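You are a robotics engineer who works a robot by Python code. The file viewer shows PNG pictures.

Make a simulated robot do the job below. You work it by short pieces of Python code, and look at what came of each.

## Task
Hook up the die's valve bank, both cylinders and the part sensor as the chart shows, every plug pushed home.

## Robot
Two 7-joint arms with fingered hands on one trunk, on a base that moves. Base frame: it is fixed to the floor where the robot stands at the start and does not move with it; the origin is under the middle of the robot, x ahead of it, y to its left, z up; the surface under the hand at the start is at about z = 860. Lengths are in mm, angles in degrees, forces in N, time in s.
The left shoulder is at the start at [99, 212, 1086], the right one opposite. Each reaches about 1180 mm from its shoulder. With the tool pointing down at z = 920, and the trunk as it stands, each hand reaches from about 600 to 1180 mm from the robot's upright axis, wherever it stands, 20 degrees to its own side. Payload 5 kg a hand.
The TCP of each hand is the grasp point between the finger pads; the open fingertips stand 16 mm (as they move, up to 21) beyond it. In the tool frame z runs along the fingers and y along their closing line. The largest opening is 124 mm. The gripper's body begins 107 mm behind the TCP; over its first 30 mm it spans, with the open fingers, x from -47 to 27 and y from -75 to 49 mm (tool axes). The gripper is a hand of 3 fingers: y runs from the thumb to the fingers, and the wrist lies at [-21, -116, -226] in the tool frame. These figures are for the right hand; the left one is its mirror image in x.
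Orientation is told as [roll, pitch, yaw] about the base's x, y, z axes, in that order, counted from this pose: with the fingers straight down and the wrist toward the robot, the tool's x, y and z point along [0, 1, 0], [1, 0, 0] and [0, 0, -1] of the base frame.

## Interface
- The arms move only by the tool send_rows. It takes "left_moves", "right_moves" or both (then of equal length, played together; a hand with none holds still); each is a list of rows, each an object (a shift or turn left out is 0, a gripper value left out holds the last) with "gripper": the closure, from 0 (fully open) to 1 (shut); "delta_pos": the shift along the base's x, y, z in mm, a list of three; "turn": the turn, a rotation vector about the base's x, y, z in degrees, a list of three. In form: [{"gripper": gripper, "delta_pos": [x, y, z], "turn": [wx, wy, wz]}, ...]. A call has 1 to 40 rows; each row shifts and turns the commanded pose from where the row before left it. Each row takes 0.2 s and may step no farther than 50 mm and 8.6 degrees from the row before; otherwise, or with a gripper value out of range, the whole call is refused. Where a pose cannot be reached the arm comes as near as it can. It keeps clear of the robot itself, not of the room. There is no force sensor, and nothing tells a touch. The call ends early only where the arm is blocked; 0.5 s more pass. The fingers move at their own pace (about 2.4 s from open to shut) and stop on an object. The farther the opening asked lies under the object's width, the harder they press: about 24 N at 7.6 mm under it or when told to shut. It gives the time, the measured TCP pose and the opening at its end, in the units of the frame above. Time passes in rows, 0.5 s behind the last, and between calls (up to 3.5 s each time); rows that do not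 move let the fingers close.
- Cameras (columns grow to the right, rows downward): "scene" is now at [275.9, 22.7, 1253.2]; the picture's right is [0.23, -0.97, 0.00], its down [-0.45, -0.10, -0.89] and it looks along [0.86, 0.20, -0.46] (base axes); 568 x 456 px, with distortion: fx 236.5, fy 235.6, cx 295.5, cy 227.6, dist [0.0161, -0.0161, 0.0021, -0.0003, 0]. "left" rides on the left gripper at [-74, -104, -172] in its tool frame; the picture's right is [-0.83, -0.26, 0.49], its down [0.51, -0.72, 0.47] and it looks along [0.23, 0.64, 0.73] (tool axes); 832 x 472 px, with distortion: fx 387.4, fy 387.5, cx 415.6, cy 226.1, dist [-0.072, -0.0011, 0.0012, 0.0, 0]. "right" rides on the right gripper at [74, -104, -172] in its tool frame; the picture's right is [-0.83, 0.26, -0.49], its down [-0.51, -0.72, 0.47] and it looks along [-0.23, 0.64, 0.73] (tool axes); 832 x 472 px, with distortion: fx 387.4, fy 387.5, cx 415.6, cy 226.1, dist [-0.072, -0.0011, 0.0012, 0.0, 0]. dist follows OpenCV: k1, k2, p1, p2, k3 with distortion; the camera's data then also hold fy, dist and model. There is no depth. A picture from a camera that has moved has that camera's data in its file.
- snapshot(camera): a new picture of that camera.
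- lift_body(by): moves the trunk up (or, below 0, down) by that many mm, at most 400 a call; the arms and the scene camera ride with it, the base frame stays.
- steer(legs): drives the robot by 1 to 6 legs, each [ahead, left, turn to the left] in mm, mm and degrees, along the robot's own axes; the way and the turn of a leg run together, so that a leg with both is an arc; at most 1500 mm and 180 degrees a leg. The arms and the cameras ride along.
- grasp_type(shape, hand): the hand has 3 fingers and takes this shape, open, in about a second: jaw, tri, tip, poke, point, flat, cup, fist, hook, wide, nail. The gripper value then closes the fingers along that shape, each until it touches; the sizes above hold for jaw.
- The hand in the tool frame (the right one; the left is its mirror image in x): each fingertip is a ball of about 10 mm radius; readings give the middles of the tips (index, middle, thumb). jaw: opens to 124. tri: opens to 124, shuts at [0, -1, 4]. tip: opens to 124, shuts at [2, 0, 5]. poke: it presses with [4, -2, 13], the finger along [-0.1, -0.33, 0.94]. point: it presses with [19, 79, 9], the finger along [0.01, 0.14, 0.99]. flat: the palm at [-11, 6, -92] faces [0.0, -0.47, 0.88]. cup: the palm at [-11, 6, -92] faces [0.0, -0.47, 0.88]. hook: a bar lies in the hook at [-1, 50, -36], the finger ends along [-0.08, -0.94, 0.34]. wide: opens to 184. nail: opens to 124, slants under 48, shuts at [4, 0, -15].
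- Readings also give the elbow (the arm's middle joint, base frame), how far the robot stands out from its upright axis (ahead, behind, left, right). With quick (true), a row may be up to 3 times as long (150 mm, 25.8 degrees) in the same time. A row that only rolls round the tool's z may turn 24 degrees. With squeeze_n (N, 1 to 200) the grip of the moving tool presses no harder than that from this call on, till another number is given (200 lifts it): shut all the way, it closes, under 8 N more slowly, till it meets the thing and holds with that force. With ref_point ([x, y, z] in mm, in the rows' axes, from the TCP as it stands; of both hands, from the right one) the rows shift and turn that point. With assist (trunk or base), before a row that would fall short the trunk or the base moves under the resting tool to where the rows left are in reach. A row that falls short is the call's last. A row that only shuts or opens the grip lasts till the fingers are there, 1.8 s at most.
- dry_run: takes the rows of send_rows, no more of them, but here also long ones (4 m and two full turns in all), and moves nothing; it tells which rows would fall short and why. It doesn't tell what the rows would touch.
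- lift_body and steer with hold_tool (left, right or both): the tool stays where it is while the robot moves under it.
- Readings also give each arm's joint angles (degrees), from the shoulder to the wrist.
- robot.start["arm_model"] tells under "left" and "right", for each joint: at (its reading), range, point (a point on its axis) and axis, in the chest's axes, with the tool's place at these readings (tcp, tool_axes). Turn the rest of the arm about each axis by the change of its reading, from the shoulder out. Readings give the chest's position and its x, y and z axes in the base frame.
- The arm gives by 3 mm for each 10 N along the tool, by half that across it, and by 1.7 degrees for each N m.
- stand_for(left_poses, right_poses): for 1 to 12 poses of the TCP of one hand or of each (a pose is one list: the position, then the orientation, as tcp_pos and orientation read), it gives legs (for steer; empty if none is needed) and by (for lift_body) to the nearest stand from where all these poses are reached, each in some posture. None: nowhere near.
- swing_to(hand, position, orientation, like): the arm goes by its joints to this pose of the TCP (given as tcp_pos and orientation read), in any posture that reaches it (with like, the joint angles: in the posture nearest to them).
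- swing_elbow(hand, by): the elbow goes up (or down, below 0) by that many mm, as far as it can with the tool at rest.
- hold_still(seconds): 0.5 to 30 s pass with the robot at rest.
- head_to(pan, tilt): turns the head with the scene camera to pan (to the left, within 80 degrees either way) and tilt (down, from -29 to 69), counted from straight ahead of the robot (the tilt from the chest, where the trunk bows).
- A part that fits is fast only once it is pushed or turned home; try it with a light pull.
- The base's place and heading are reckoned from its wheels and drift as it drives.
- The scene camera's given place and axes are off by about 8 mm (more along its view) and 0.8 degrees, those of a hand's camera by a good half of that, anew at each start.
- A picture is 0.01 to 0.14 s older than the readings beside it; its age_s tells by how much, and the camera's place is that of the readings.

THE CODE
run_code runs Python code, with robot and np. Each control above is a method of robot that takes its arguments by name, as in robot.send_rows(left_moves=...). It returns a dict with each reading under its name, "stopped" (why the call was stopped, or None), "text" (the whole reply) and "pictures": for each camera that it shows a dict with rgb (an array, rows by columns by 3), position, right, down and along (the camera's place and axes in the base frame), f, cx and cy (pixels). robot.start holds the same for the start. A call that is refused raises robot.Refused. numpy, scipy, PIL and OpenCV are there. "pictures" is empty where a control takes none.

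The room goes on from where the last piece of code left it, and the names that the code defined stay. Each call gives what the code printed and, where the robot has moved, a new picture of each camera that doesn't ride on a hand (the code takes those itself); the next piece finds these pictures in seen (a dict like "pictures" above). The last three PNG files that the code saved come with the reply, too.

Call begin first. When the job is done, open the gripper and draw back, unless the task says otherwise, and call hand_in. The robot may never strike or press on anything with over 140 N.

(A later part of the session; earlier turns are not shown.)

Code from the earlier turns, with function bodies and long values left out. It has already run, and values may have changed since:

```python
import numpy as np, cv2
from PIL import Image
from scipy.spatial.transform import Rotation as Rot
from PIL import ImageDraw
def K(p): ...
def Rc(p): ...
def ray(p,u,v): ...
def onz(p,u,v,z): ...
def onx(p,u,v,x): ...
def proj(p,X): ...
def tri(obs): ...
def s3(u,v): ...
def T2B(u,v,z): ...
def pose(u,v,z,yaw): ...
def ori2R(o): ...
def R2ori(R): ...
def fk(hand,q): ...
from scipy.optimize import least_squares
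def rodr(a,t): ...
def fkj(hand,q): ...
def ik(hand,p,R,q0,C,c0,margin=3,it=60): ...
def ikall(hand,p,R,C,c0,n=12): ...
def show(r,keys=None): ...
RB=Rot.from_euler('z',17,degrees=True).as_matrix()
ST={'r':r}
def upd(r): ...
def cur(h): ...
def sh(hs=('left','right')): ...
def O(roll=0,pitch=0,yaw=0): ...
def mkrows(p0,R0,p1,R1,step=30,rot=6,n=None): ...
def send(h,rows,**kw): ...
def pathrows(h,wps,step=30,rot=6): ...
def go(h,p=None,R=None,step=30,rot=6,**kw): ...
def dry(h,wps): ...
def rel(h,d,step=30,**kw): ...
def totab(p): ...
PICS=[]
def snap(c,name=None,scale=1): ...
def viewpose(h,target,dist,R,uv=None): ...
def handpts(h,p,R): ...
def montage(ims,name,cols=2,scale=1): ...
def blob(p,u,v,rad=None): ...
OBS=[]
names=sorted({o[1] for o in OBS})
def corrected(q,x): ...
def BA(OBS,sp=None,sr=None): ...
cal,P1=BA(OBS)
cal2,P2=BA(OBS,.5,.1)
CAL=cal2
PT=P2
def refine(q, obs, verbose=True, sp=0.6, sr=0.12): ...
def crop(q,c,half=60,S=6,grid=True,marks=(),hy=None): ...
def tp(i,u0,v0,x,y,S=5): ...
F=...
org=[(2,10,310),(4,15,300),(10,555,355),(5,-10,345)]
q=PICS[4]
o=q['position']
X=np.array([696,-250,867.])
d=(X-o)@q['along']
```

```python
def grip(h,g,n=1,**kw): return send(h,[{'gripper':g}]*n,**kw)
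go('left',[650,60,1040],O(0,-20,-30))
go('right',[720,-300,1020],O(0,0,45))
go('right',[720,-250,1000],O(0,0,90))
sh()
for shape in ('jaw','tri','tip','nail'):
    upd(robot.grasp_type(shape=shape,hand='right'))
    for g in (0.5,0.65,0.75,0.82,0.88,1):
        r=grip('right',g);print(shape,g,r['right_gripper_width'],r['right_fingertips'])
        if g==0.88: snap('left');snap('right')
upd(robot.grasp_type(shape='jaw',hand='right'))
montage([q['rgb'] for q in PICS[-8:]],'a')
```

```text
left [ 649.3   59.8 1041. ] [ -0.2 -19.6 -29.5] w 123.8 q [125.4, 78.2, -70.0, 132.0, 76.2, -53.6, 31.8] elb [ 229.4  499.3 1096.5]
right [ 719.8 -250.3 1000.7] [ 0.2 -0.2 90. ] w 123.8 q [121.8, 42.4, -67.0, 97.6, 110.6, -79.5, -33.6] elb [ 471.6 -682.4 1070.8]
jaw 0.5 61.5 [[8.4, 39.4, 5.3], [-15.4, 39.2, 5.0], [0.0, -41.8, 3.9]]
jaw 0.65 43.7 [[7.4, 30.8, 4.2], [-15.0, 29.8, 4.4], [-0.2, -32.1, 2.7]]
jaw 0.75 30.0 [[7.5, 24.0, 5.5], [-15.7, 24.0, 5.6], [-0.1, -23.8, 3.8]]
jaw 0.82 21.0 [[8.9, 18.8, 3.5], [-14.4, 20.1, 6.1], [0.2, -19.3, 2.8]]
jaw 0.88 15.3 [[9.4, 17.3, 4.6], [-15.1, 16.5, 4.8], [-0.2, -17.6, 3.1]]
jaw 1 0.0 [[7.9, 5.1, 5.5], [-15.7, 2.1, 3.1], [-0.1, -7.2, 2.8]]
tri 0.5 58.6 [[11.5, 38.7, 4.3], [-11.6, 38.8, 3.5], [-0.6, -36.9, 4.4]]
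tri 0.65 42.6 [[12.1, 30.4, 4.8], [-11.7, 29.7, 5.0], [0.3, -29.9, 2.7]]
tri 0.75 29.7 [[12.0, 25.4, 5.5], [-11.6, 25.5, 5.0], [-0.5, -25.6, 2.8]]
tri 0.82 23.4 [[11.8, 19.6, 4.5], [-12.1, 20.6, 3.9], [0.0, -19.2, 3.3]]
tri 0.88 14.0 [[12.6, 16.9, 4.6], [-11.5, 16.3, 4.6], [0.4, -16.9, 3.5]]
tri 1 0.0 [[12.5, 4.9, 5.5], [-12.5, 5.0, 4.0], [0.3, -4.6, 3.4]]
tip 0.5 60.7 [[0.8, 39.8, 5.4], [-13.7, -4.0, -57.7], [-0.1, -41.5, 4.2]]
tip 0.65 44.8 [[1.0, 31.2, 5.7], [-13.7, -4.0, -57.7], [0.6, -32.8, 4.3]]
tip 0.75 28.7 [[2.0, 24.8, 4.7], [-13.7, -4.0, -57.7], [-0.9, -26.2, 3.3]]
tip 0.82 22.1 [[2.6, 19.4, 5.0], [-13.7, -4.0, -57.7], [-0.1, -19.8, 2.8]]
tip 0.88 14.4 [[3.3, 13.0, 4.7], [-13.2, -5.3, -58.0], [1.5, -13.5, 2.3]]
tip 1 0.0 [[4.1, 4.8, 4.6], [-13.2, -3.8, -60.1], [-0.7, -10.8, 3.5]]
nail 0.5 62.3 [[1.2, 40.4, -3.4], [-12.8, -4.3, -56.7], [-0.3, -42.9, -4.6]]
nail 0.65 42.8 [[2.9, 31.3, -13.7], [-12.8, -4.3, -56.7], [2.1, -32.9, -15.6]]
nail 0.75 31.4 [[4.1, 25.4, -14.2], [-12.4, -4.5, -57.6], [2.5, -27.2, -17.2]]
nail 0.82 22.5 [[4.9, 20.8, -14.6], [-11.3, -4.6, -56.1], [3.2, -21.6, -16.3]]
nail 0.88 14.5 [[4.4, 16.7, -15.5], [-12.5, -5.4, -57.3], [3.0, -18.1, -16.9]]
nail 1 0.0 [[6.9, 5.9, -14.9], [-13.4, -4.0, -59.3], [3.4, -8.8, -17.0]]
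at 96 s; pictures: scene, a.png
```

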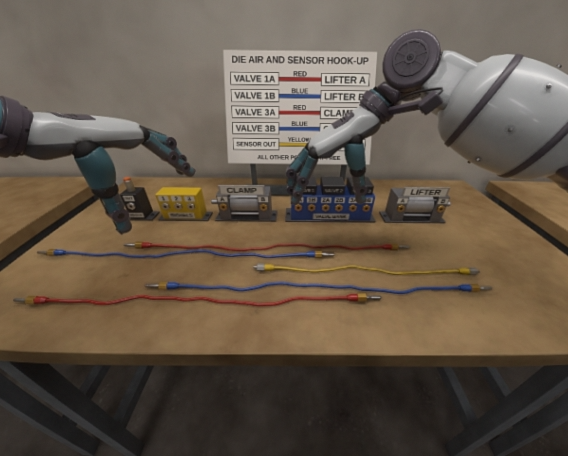

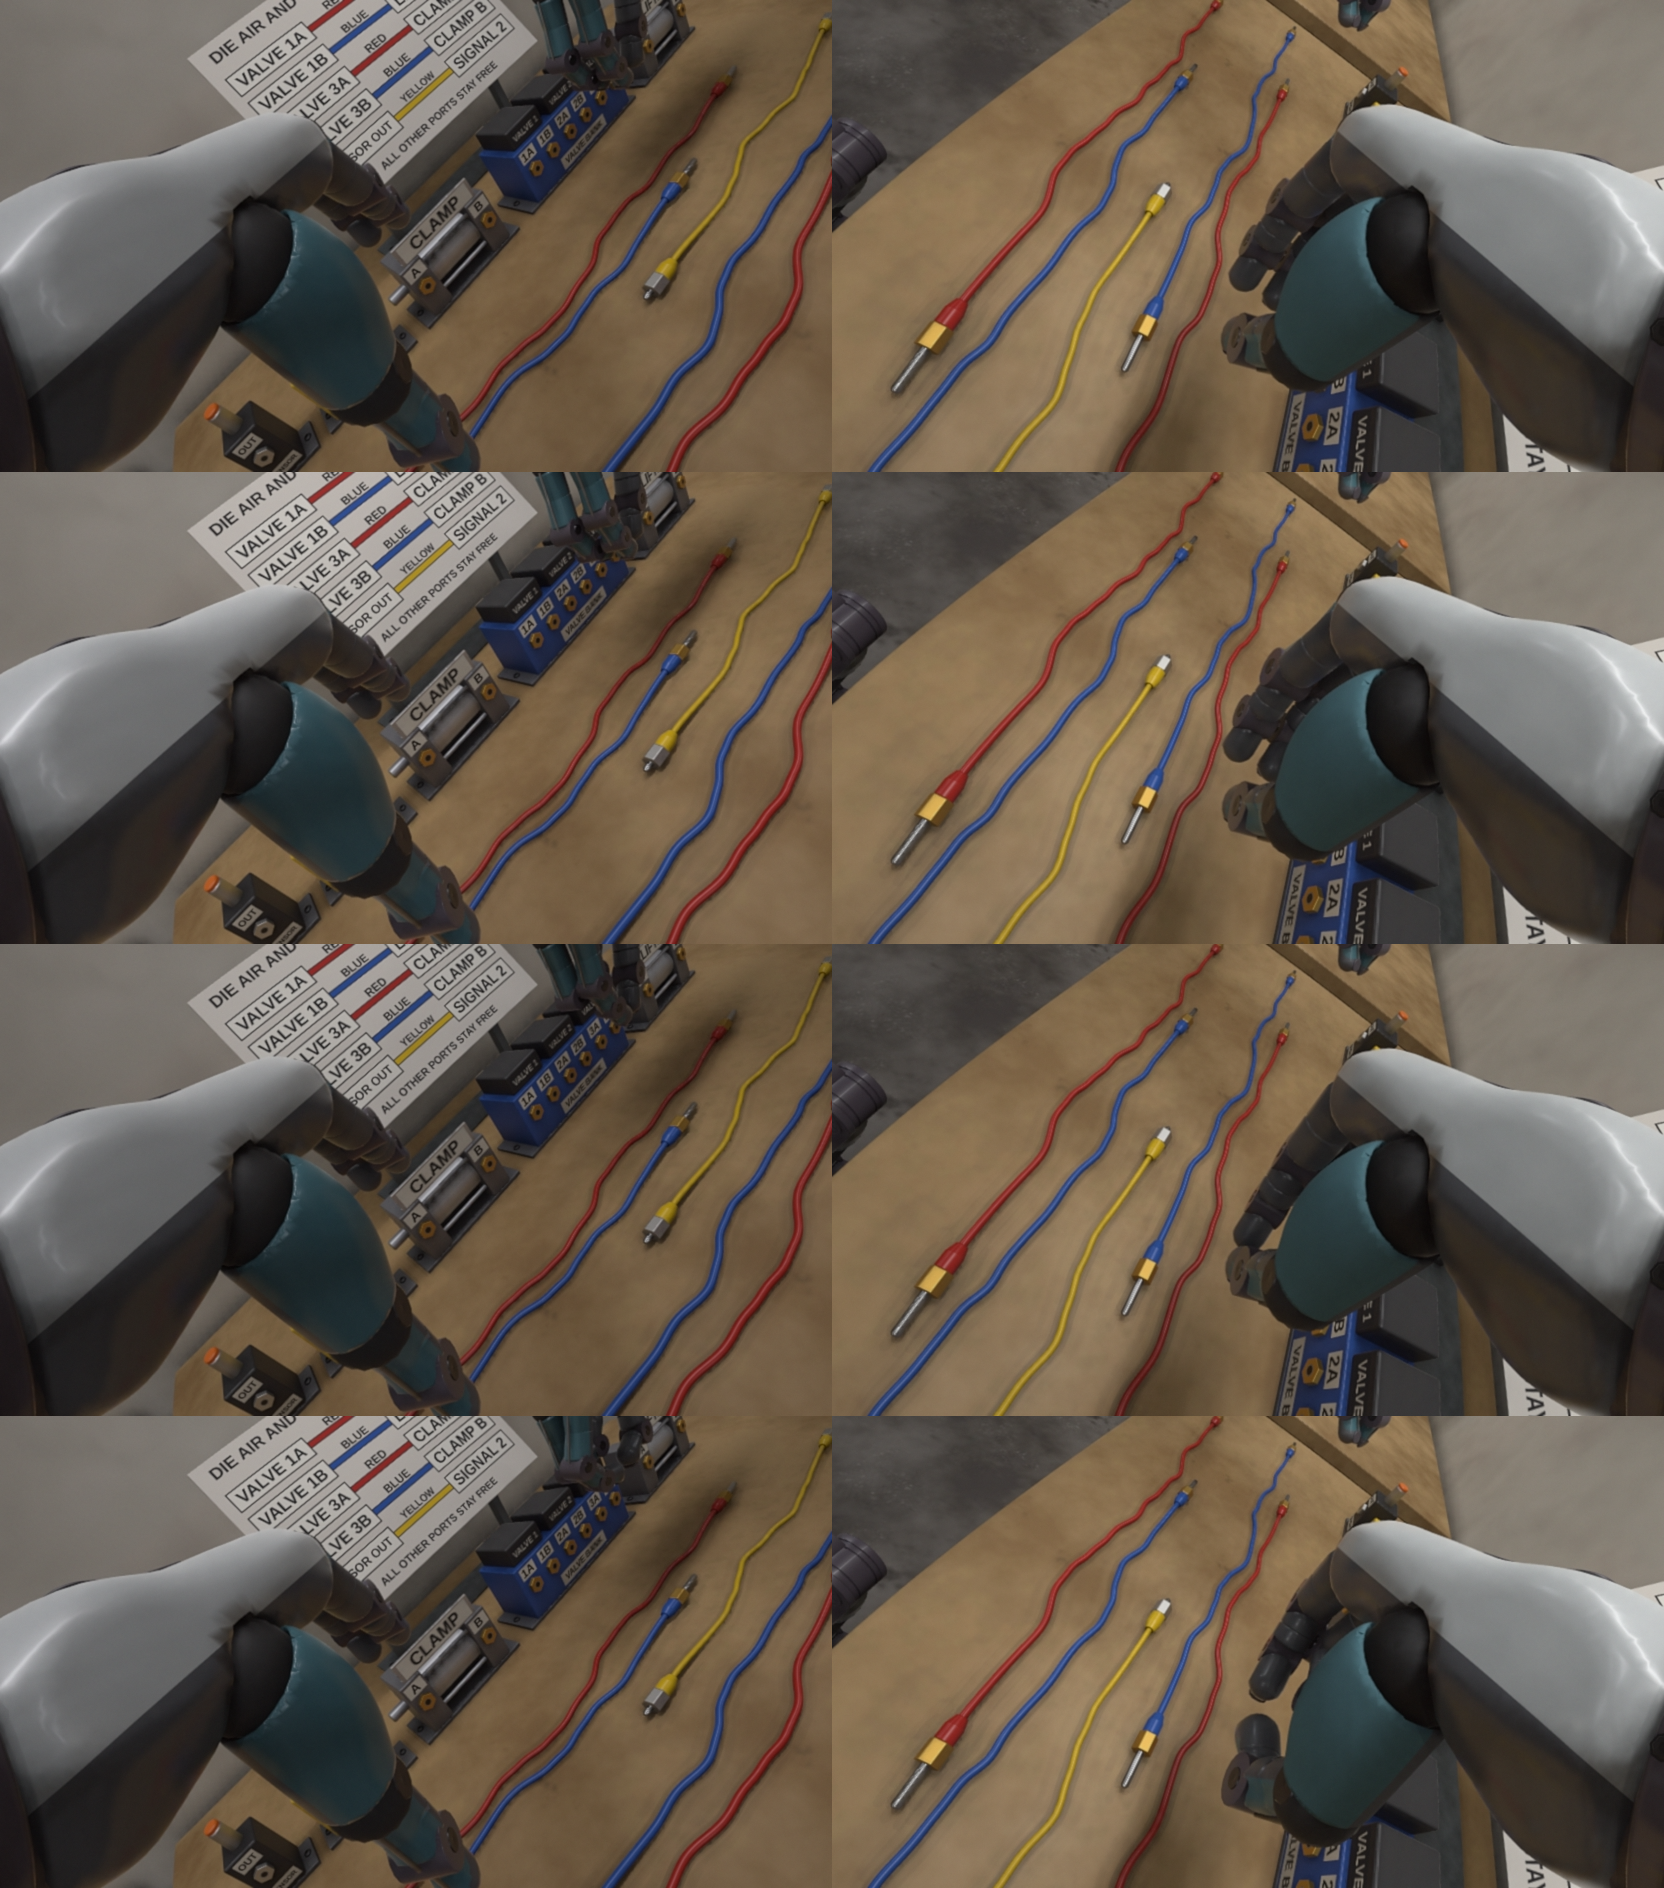

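```python
upd(robot.grasp_type(shape='fist',hand='left'))
go('right',[700,-280,950],O(0,0,90))
upd(robot.grasp_type(shape='tri',hand='right'));grip('right',.86)
p,R=viewpose('left',[700,-280,965],270,O(-20,-25,-60),(600,220));print(p,R2ori(R));print(handpts('left',p,R))
dry('left',[(p,R)])
```

```text
[ 797.7 -188.3  972.2] [-20. -25. -60.]
[[ 821.5 -249.2 1001.6]
 [ 844.  -241.9  993.4]
 [ 764.9 -132.8  940.1]
 [ 701.8  -43.6 1097.7]
 [ 785.8   26.4 1109.1]]
every row is in reach
left fingertips at the last pose, as now bent (base frame): [[804.0, 89.0, 1030.0], [818.0, 105.0, 1022.0], [809.0, 38.0, 1007.0]]
at 102 s; pictures: scene
```

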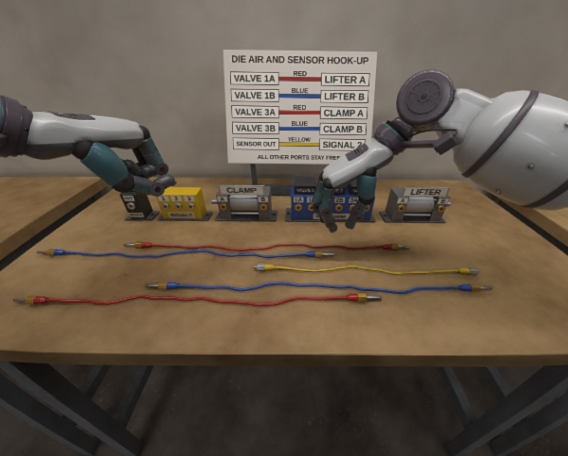

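```python
P=PICS
print('chart BR',tri([(P[2],448,179),(P[4],411,198),(P[5],412,125),(P[6],305,82),(P[8],602,42),(P[1],464,75)]))
print('chart BL',tri([(P[11],474,117),(P[12],631,20),(P[13],548,59),(P[15],492,107),(P[0],385,67)]))
print('chart TL',tri([(P[8],177,56),(P[9],94,101)]))
print('valve1 top front left',tri([(P[5],113,120),(P[2],204,83),(P[4],214,62)]))
print('valve block top front right',tri([(P[5],383,211),(P[2],424,268),(P[4],385,285)]))
print('lifter sign TL',tri([(P[6],296,136),(P[7],277,124)]))
print('clamp sign TR',tri([(P[11],659,143),(P[15],657,26)]))
print('sensor top',tri([(P[12],428,188),(P[13],447,172),(P[14],504,127)]))
print('signals top FL',tri([(P[12],533,182),(P[14],627,87)]))
s=totab(seen['scene']);print([onz(s,u,v,860) for u,v in [(0,352),(567,355),(114,181),(466,182)]])
```

```text
chart BR (array([ 962. , -401.5,  983.5]), [8.2, 3.2, 1.8, 0.7, 1.4, 1.7])
chart BL (array([963.4,  16.1, 983.5]), [0.5, 1.0, 0.8, 0.2, 0.3])
chart TL (array([1080.7,   14.2, 1254.8]), [0.1, 0.1])
valve1 top front left (array([ 848.8, -176.8,  963. ]), [1.8, 0.7, 2.5])
valve block top front right (array([ 845.7, -395.1,  931.2]), [11.0, 4.1, 8.5])
lifter sign TL (array([ 838.7, -462.7,  967.7]), [0.0, 0.0])
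clamp sign TR (array([ 842.4, -103.4,  967. ]), [0.2, 0.2])
sensor top (array([860. , 256.8, 975.5]), [1.3, 1.3, 0.5])
signals top FL (array([873.4, 179.9, 927.4]), [1.6, 1.6])
[array([465. , 308.3, 860. ]), array([ 460.5, -607.3,  860. ]), array([1137.1,  533.7,  860. ]), array([1125.2, -833.4,  860. ])]
at 102 s; pictures: none, as the robot has not moved
```

```python
def clearance(h,p,R,fist=True):
    s=1 if h=='right' else -1
    sp=[((74,-104,-172),32),((-21,-116,-226),65),((0,-60,-150),45),((0,-10,-105),40),((0,-45,-80),28)]
    sp+= [((0,25,-55),32),((0,-25,-35),22),((0,10,-30),20)] if fist else [((0,35,-60),30),((0,-35,-35),20)]
    out=[]
    for c,r_ in sp:
        X=R@(np.array(c)*[s,1,1])+p
        dt=X[2]-860
        db=np.hypot(max(0,828-X[0],X[0]-910),max(0,X[2]-970))
        dc=(np.array([960,983])-X[[0,2]])@np.array([.916,-.4]) if X[2]>983 else np.hypot(960-X[0],983-X[2])
        out.append([dt-r_,db-r_,dc-r_])
    return np.min(out,0)
print(clearance('left',p,R))
go('left',p+[-40,40,40],R);go('left',p,R);sh()
a=snap('left','a',2)
upd(robot.grasp_type(shape='jaw',hand='right'));grip('right',.86)
b=snap('left','b',2)
```

```text
[109.4  19.3 120. ]
left [ 797.7 -189.1  974.7] [-20.1 -25.5 -59.7] w 0.1 q [113.3, 41.1, -68.5, 92.7, 117.1, -47.1, -19.6] elb [ 472.1  325.4 1010.9]
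right [ 699.1 -279.2  950.3] [-0.3  0.2 90.2] w 17.8 q [118.0, 47.6, -67.9, 103.0, 109.3, -76.5, -35.5] elb [ 443.4 -715.2 1049.8]
at 109 s; pictures: scene, a.png, b.png
```

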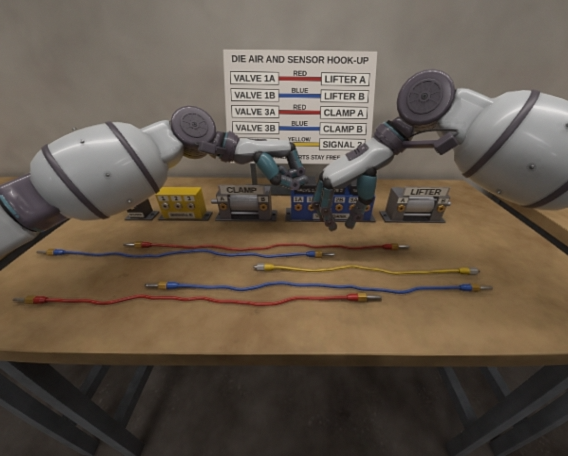

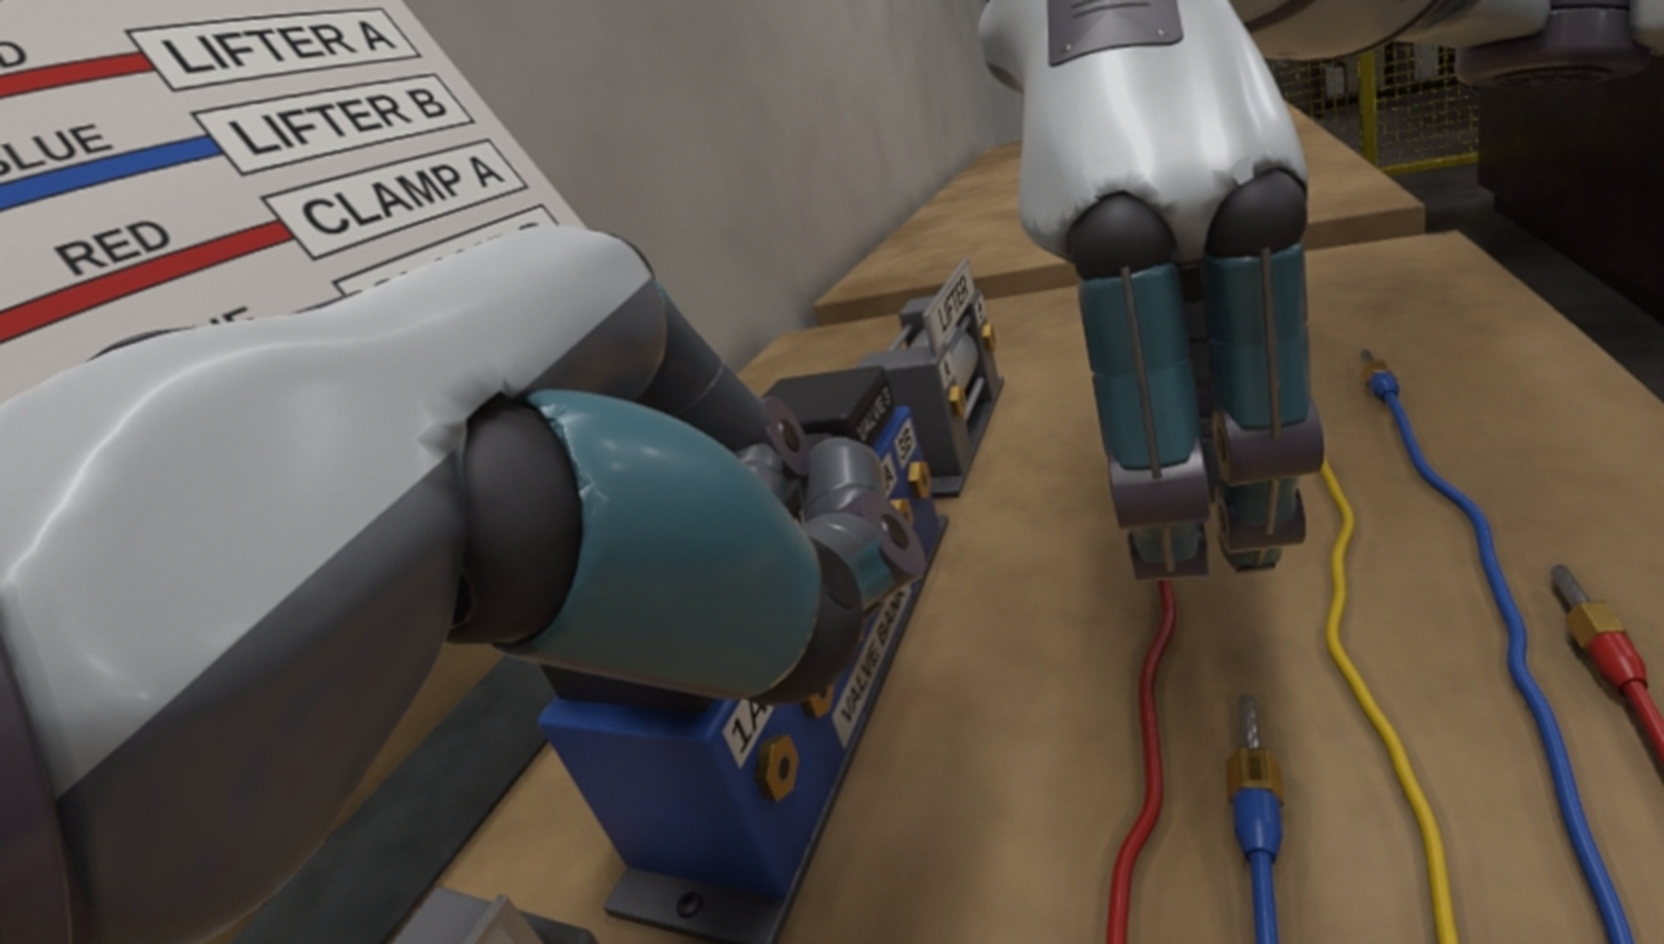

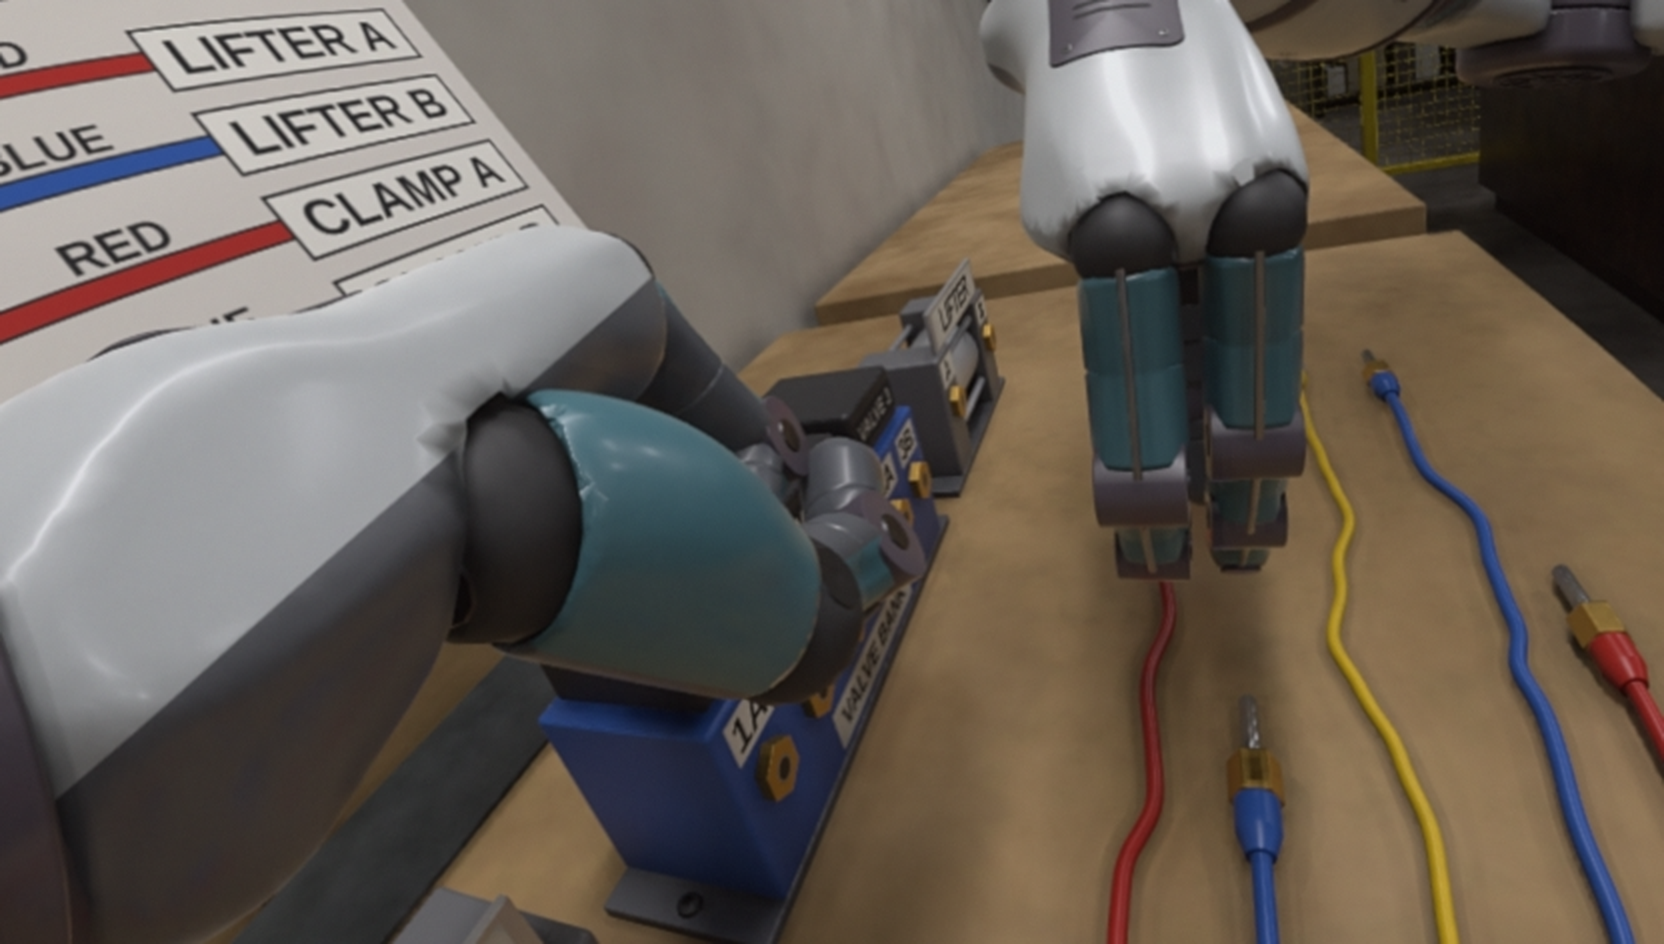

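```python
go('left',[740,-100,1020],O(-20,-25,-45))
go('right',[760,-280,950],O(0,0,90))
p,R=viewpose('left',[760,-280,960],270,O(-20,-35,10),(640,220));print(p,R2ori(R),clearance('left',p,R));print(handpts('left',p,R))
dry('left',[(p,R)])
```

```text
[ 715.2 -137.3  965. ] [-20. -35.  10.] [ 95.6 103.3 217.4]
[[ 774.6 -136.8 1005.1]
 [ 776.7 -112.9  997.9]
 [ 658.3 -148.   922.1]
 [ 527.6 -181.2 1058.5]
 [ 488.9  -78.7 1066.5]]
every row is in reach
left fingertips at the last pose, as now bent (base frame): [[676.0, 72.0, 1017.0], [668.0, 91.0, 1010.0], [729.0, 62.0, 1002.0]]
at 112 s; pictures: scene
```

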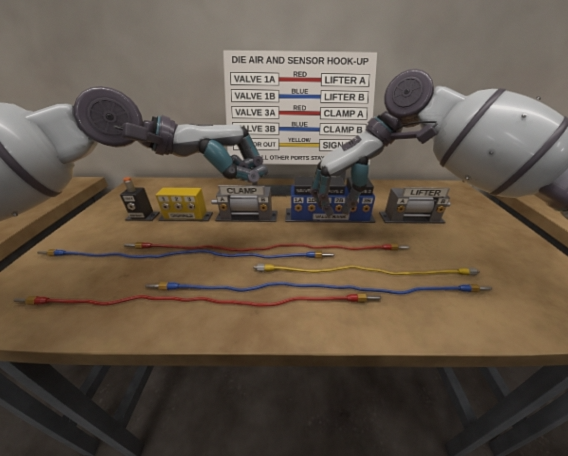

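```python
go('left',p,R);sh()
ims=[]
for shape,g in (('jaw',.87),('jaw',.75),('tri',.87),('nail',.87)):
    upd(robot.grasp_type(shape=shape,hand='right'));r=grip('right',g);q=refine(snap('left'),[])
    P_,R_=cur('right');tips=np.array(r['right_fingertips'])@R_.T+P_
    ims.append(crop(q,proj(q,P_+[0,0,30]),130,3,marks=[proj(q,t) for t in tips]+[proj(q,P_)]))
montage(ims,'a')
```

```text
left [ 714.  -136.8  967.2] [-20.2 -35.1  10. ] w 0.1 q [108.7, 45.5, -74.5, 136.6, 10.4, -85.7, 94.6] elb [444.  355.6 988.1]
right [ 759.2 -280.3  951. ] [ 0.1  0.  90.1] w 16.4 q [118.7, 42.7, -68.2, 91.9, 109.6, -79.1, -41.4] elb [ 467.7 -681.1 1051.5]
at 127 s; pictures: scene, a.png
```

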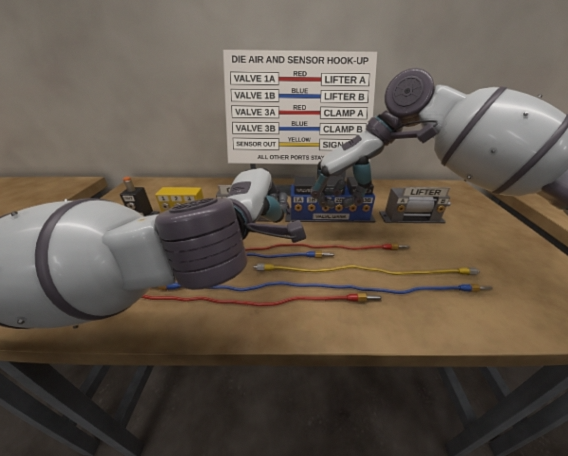

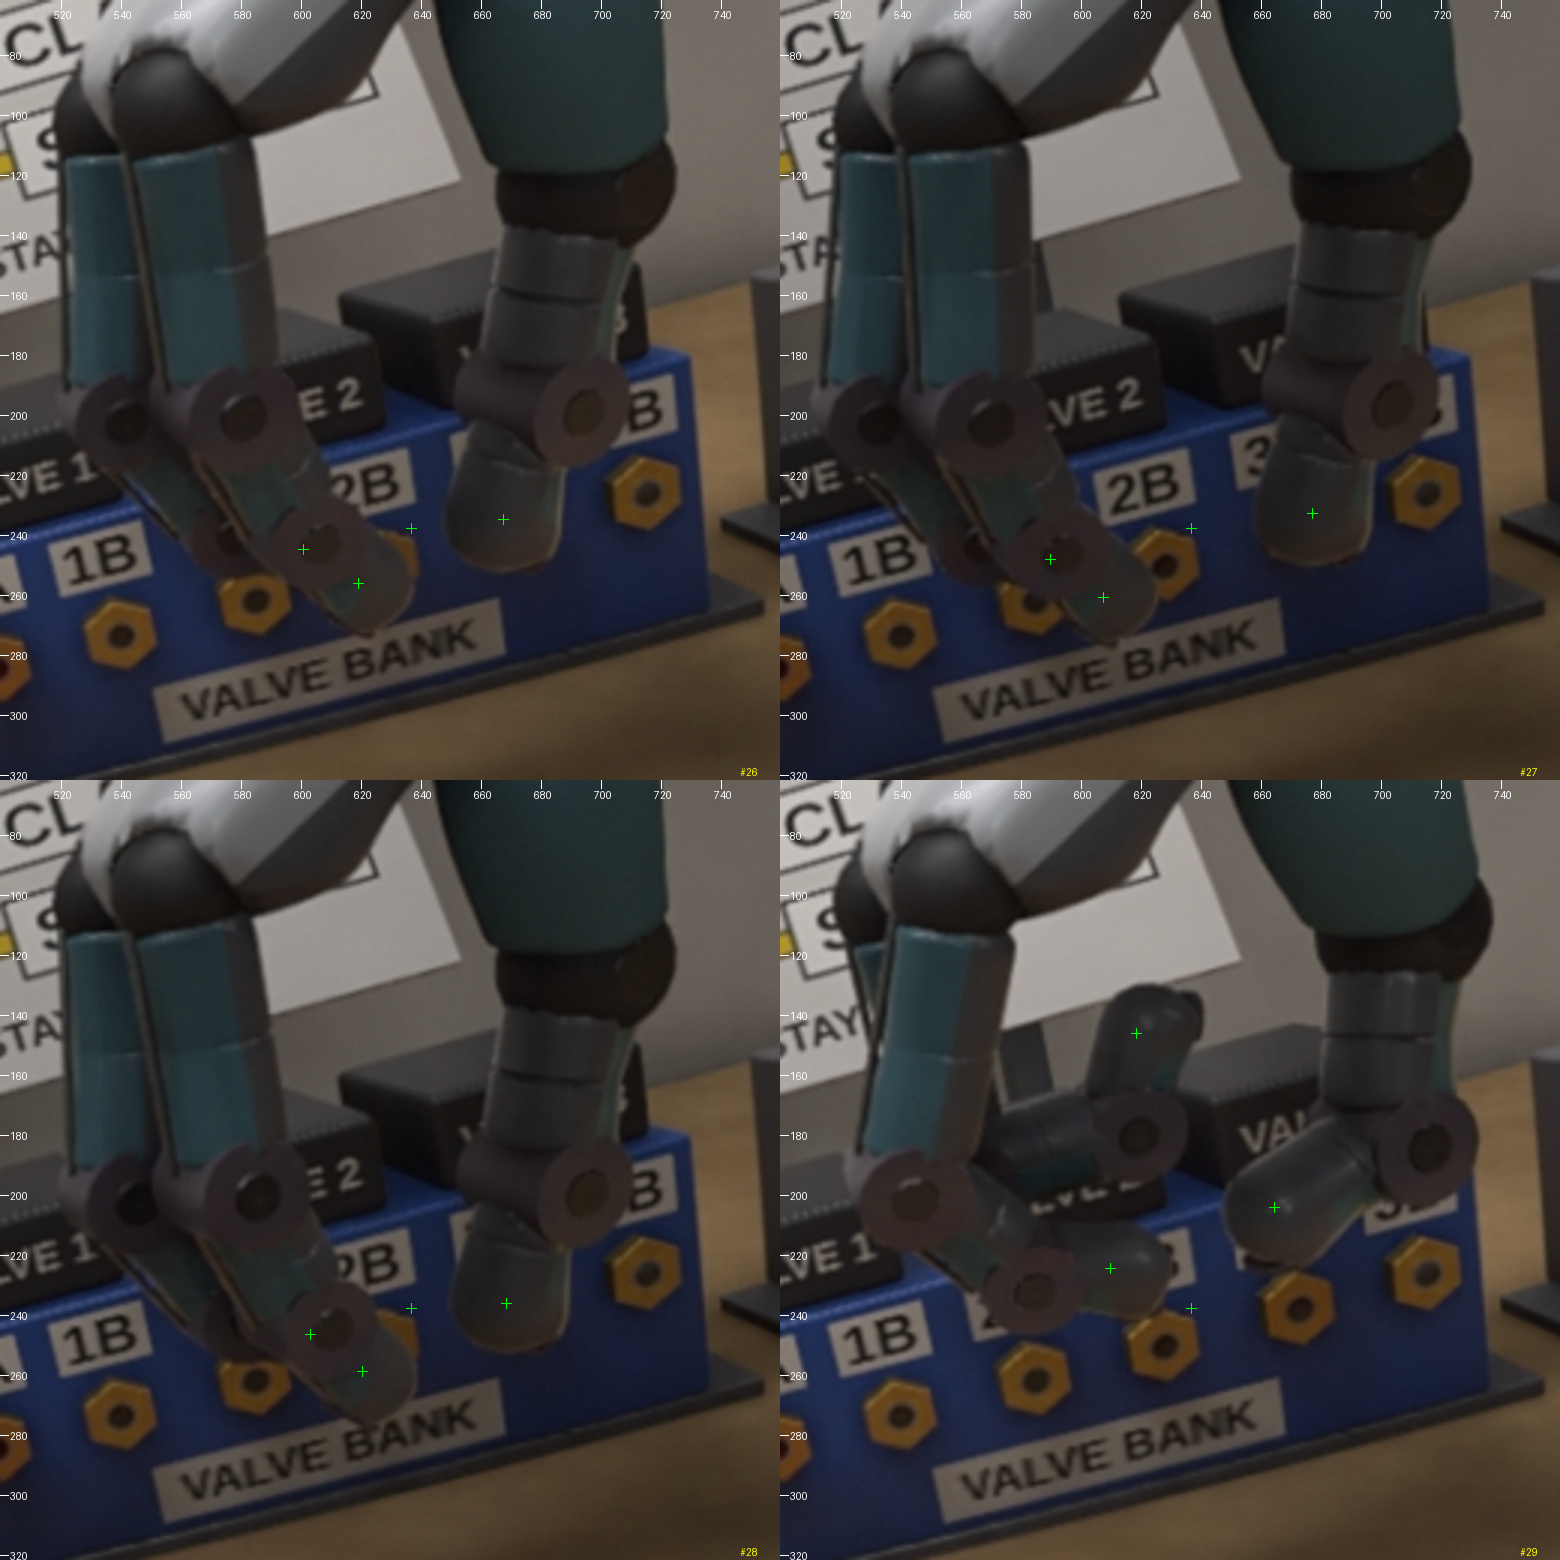

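```python
def unit(v): v=np.array(v,float);return v/np.linalg.norm(v)
def plugwire(q,B,d,stem=28.3,roll=0,full=True):
    # B: centre of hex front face; d: axis toward the tip
    B=np.array(B,float);d=unit(d);view=unit(B-q['position']);n=unit(np.cross(d,view));m=[]
    for sg in (1,-1):
        m.append(proj(q,[B+d*s+sg*n*r_ for s,r_ in ((0,3),(stem-1.5,3),(stem,1.7),(stem,0))]))
        if full:m.append(proj(q,[B+d*s+sg*n*r_ for s,r_ in ((-16,7),(-27,7),(-36,4.5))]))
    e1=unit(np.cross([0,0,1],d));e2=np.cross(d,e1)
    if full:
        for s in (0,-16): m.append(proj(q,[B+d*s+8.3*(e1*np.cos(a)+e2*np.sin(a)) for a in np.radians(np.arange(7)*60+roll)]))
    return m
go('right',[720,-380,1010],O(0,0,45));upd(robot.grasp_type(shape='tri',hand='right'))
go('left',[690,0,1020],O(0,-10,0));upd(robot.grasp_type(shape='tri',hand='left'))
go('right',[725,-470,960],O(0,0,0));go('left',[725,290,960],O(0,0,0));sh()
a=refine(snap('left'),[]);b=refine(snap('right'),[])
ims=[]
for q,X in ((a,[728,215,867]),(PICS[12],[728,215,867]),(b,[725,-420,867]),(PICS[6],[725,-420,867])):
    ims.append(crop(q,proj(q,X),80,5,hy=60))
montage(ims,'a')
```

```text
left [721.3 290.8 960.1] [-0.3  0.3  0.4] w 117.5 q [114.6, 79.0, -64.4, 110.3, 73.9, -72.5, 32.4] elb [ 223.   504.  1074.2]
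right [ 723.2 -469.5  959. ] [-0.2  0.   0.1] w 118.9 q [123.2, 66.7, -73.7, 118.7, 66.6, -79.4, 51.8] elb [ 319.  -811.2 1084.6]
at 138 s; pictures: scene, a.png
```

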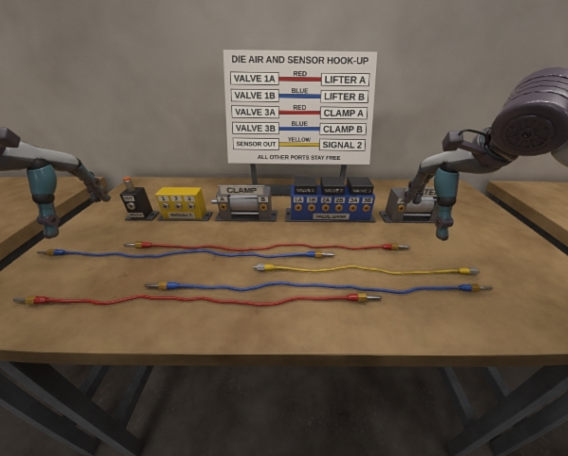

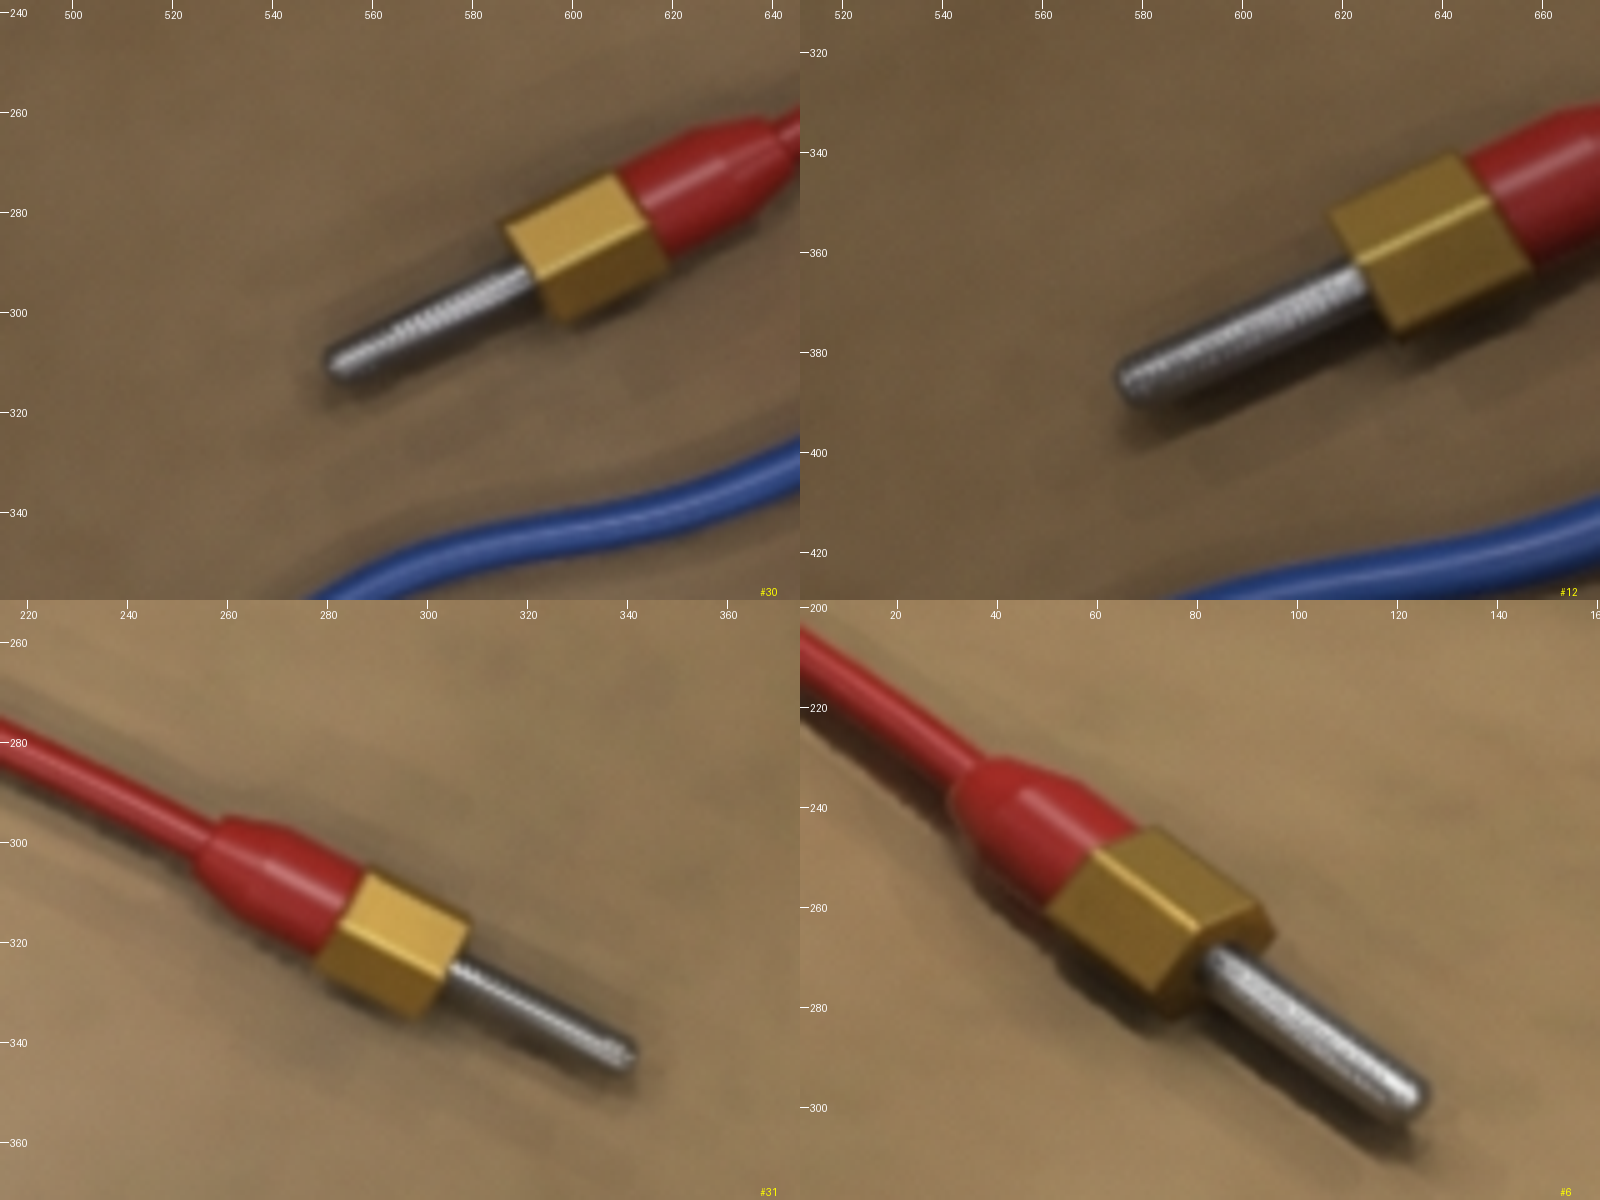

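```python
def tableplug(q,tip,end,stem=28.3,z=866.9):
    T=onz(q,*tip,z);E=onz(q,*end,z);d=unit(T-E);L=np.linalg.norm(T-E)
    B=(T+E)/2+d*(36-(stem+36)/2);print('B',B,'dir',round(np.degrees(np.arctan2(d[1],d[0])),1),'len',round(L,1));return B,d
BL,dL=tableplug(PICS[30],(550.3,311),(641.5,266))
BR,dR=tableplug(PICS[31],(341.7,343.8),(255.5,300))
ims=[crop(q,proj(q,B),80,5,hy=50,marks=plugwire(q,B,d)) for q,B,d in ((PICS[30],BL,dL),(PICS[12],BL,dL),(PICS[31],BR,dR),(PICS[6],BR,dR))]
montage(ims,'a')
```

```text
B [724.1 199.1 866.9] dir 89.1 len 66.4
B [ 719.9 -429.9  866.9] dir -89.8 len 65.9
at 138 s; pictures: a.png
```

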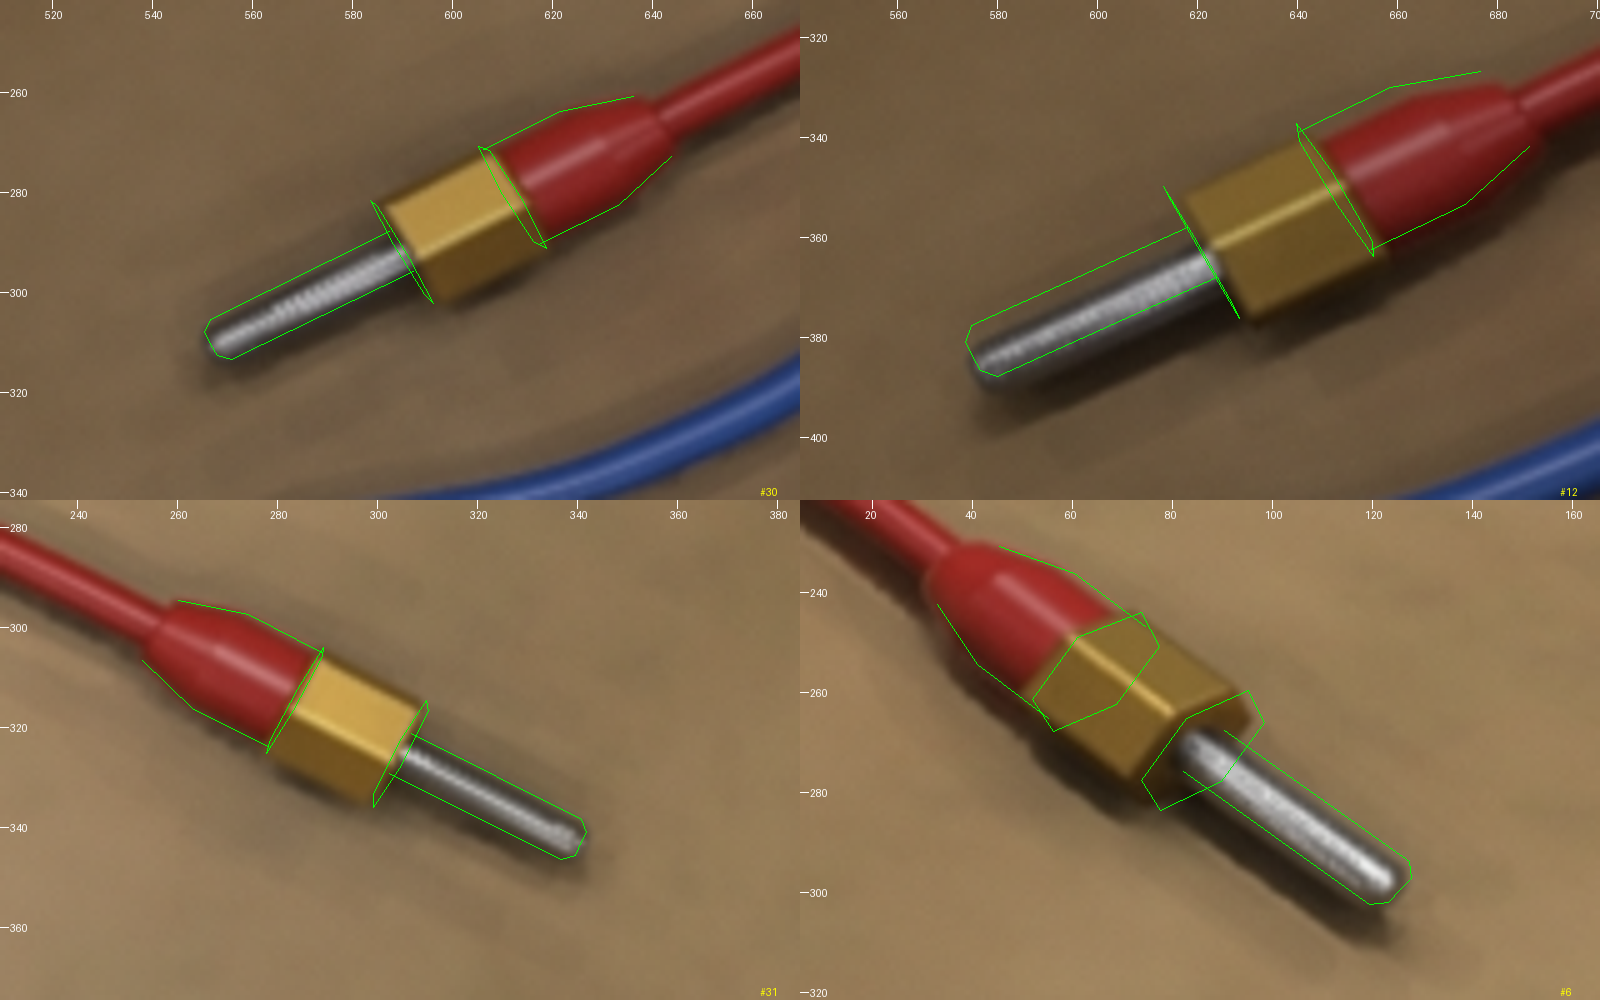

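```python
CMD={h:cur(h) for h in ('left','right')}
def resync(h): CMD[h]=cur(h)
def send(h,rows,**kw):
    for i in range(0,len(rows),40):
        part=rows[i:i+40]
        r=upd(robot.send_rows(**{h+'_moves':part},**kw))
        p,R=CMD[h]
        for row in part:
            p=p+RB.T@np.array(row.get('delta_pos',[0,0,0]));R=Rot.from_rotvec(RB.T@np.array(row.get('turn',[0,0,0])),degrees=True).as_matrix()@R
        CMD[h]=(p,R)
        if r['stopped']:
            print('STOPPED',r['stopped']);resync(h);raise RuntimeError(r['stopped'])
    e=RB.T@np.array(r[h+'_elbow'])
    if e[2]<975 and e[0]>380: print('!! elbow low',h,e)
    return r
def pathrows(h,wps,step=30,rot=6):
    p,R=CMD[h];rows=[]
    for p1,R1 in wps:
        p1=p if p1 is None else np.array(p1,float);R1=R if R1 is None else R1
        rows+=mkrows(p,R,p1,R1,step,rot);p,R=p1,R1
    return rows
def sh(hs=('left','right')):
    r=ST['r']
    if isinstance(hs,str):hs=[hs]
    for h in hs:
        p,R=cur(h);print(h,p,R2ori(R),'err',p-CMD[h][0],Rot.from_matrix(R@CMD[h][1].T).as_rotvec(degrees=True),'w',r[h+'_gripper_width'],'elb',(RB.T@np.array(r[h+'_elbow'])).round(0),'q567',r[h+'_joint angles'][4:])
def plugwire(q,B,d,stem=30,roll=0,full=True):
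    B=np.array(B,float);d=unit(d);view=unit(B-q['position']);n=unit(np.cross(d,view));m=[]
    for sg in (1,-1):
        m.append(proj(q,[B+d*s+sg*n*r_ for s,r_ in ((0,3),(stem-2,3),(stem,1.5),(stem,0))]))
        if full:m.append(proj(q,[B+d*s+sg*n*r_ for s,r_ in ((-16,6.8),(-27,6.8),(-36,4.3))]))
    e1=unit(np.cross([0,0,1],d));e2=np.cross(d,e1)
    if full:
        for s in (0,-16): m.append(proj(q,[B+d*s+8.1*(e1*np.cos(a)+e2*np.sin(a)) for a in np.radians(np.arange(7)*60+roll)]))
    return m
def tableplug(q,tip,end,stem=30,z=866.9):
    T=onz(q,*tip,z);E=onz(q,*end,z);d=unit(T-E);L=np.linalg.norm(T-E)
    B=(T+E)/2+d*(36-(stem+36)/2);print('B',B,'dir',round(np.degrees(np.arctan2(d[1],d[0])),1),'len',round(L,1));return B,d
BL=np.array([723.2,198.1,866.9]);BR=np.array([719.7,-429,866.9])
grip('right',.67);sh('right')
G=BR-21*dR
go('right',[G[0],G[1],910],O(0,0,0.2));sh('right')
go('right',[G[0],G[1],882],step=10);sh('right');print(ST['r']['right_fingertips'])
b=refine(snap('right'),[])
montage([crop(b,proj(b,G),130,4,marks=plugwire(b,BR,dR))],'a',1)
```

```text
right [ 723.2 -469.5  959. ] [-0.2  0.1  0.1] err [0. 0. 0.] [-0.   0.1  0. ] w 40.0 elb [ 319. -811. 1085.] q567 [66.6, -79.4, 51.8]
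right [ 721.1 -407.6  912. ] [0.1 0.3 0. ] err [1.5 0.4 2. ] [ 0.1  0.3 -0.2] w 39.9 elb [ 353. -789. 1070.] q567 [60.5, -79.6, 60.2]
right [ 720.7 -408.8  883.9] [0.1 0.3 0. ] err [ 1.  -0.8  1.9] [ 0.1  0.3 -0.2] w 39.9 elb [ 350. -789. 1058.] q567 [57.9, -77.7, 61.0]
[[12.5, 29.7, 5.3], [-12.2, 31.0, 5.3], [-0.3, -31.3, 3.3]]
at 144 s; pictures: scene, a.png
```

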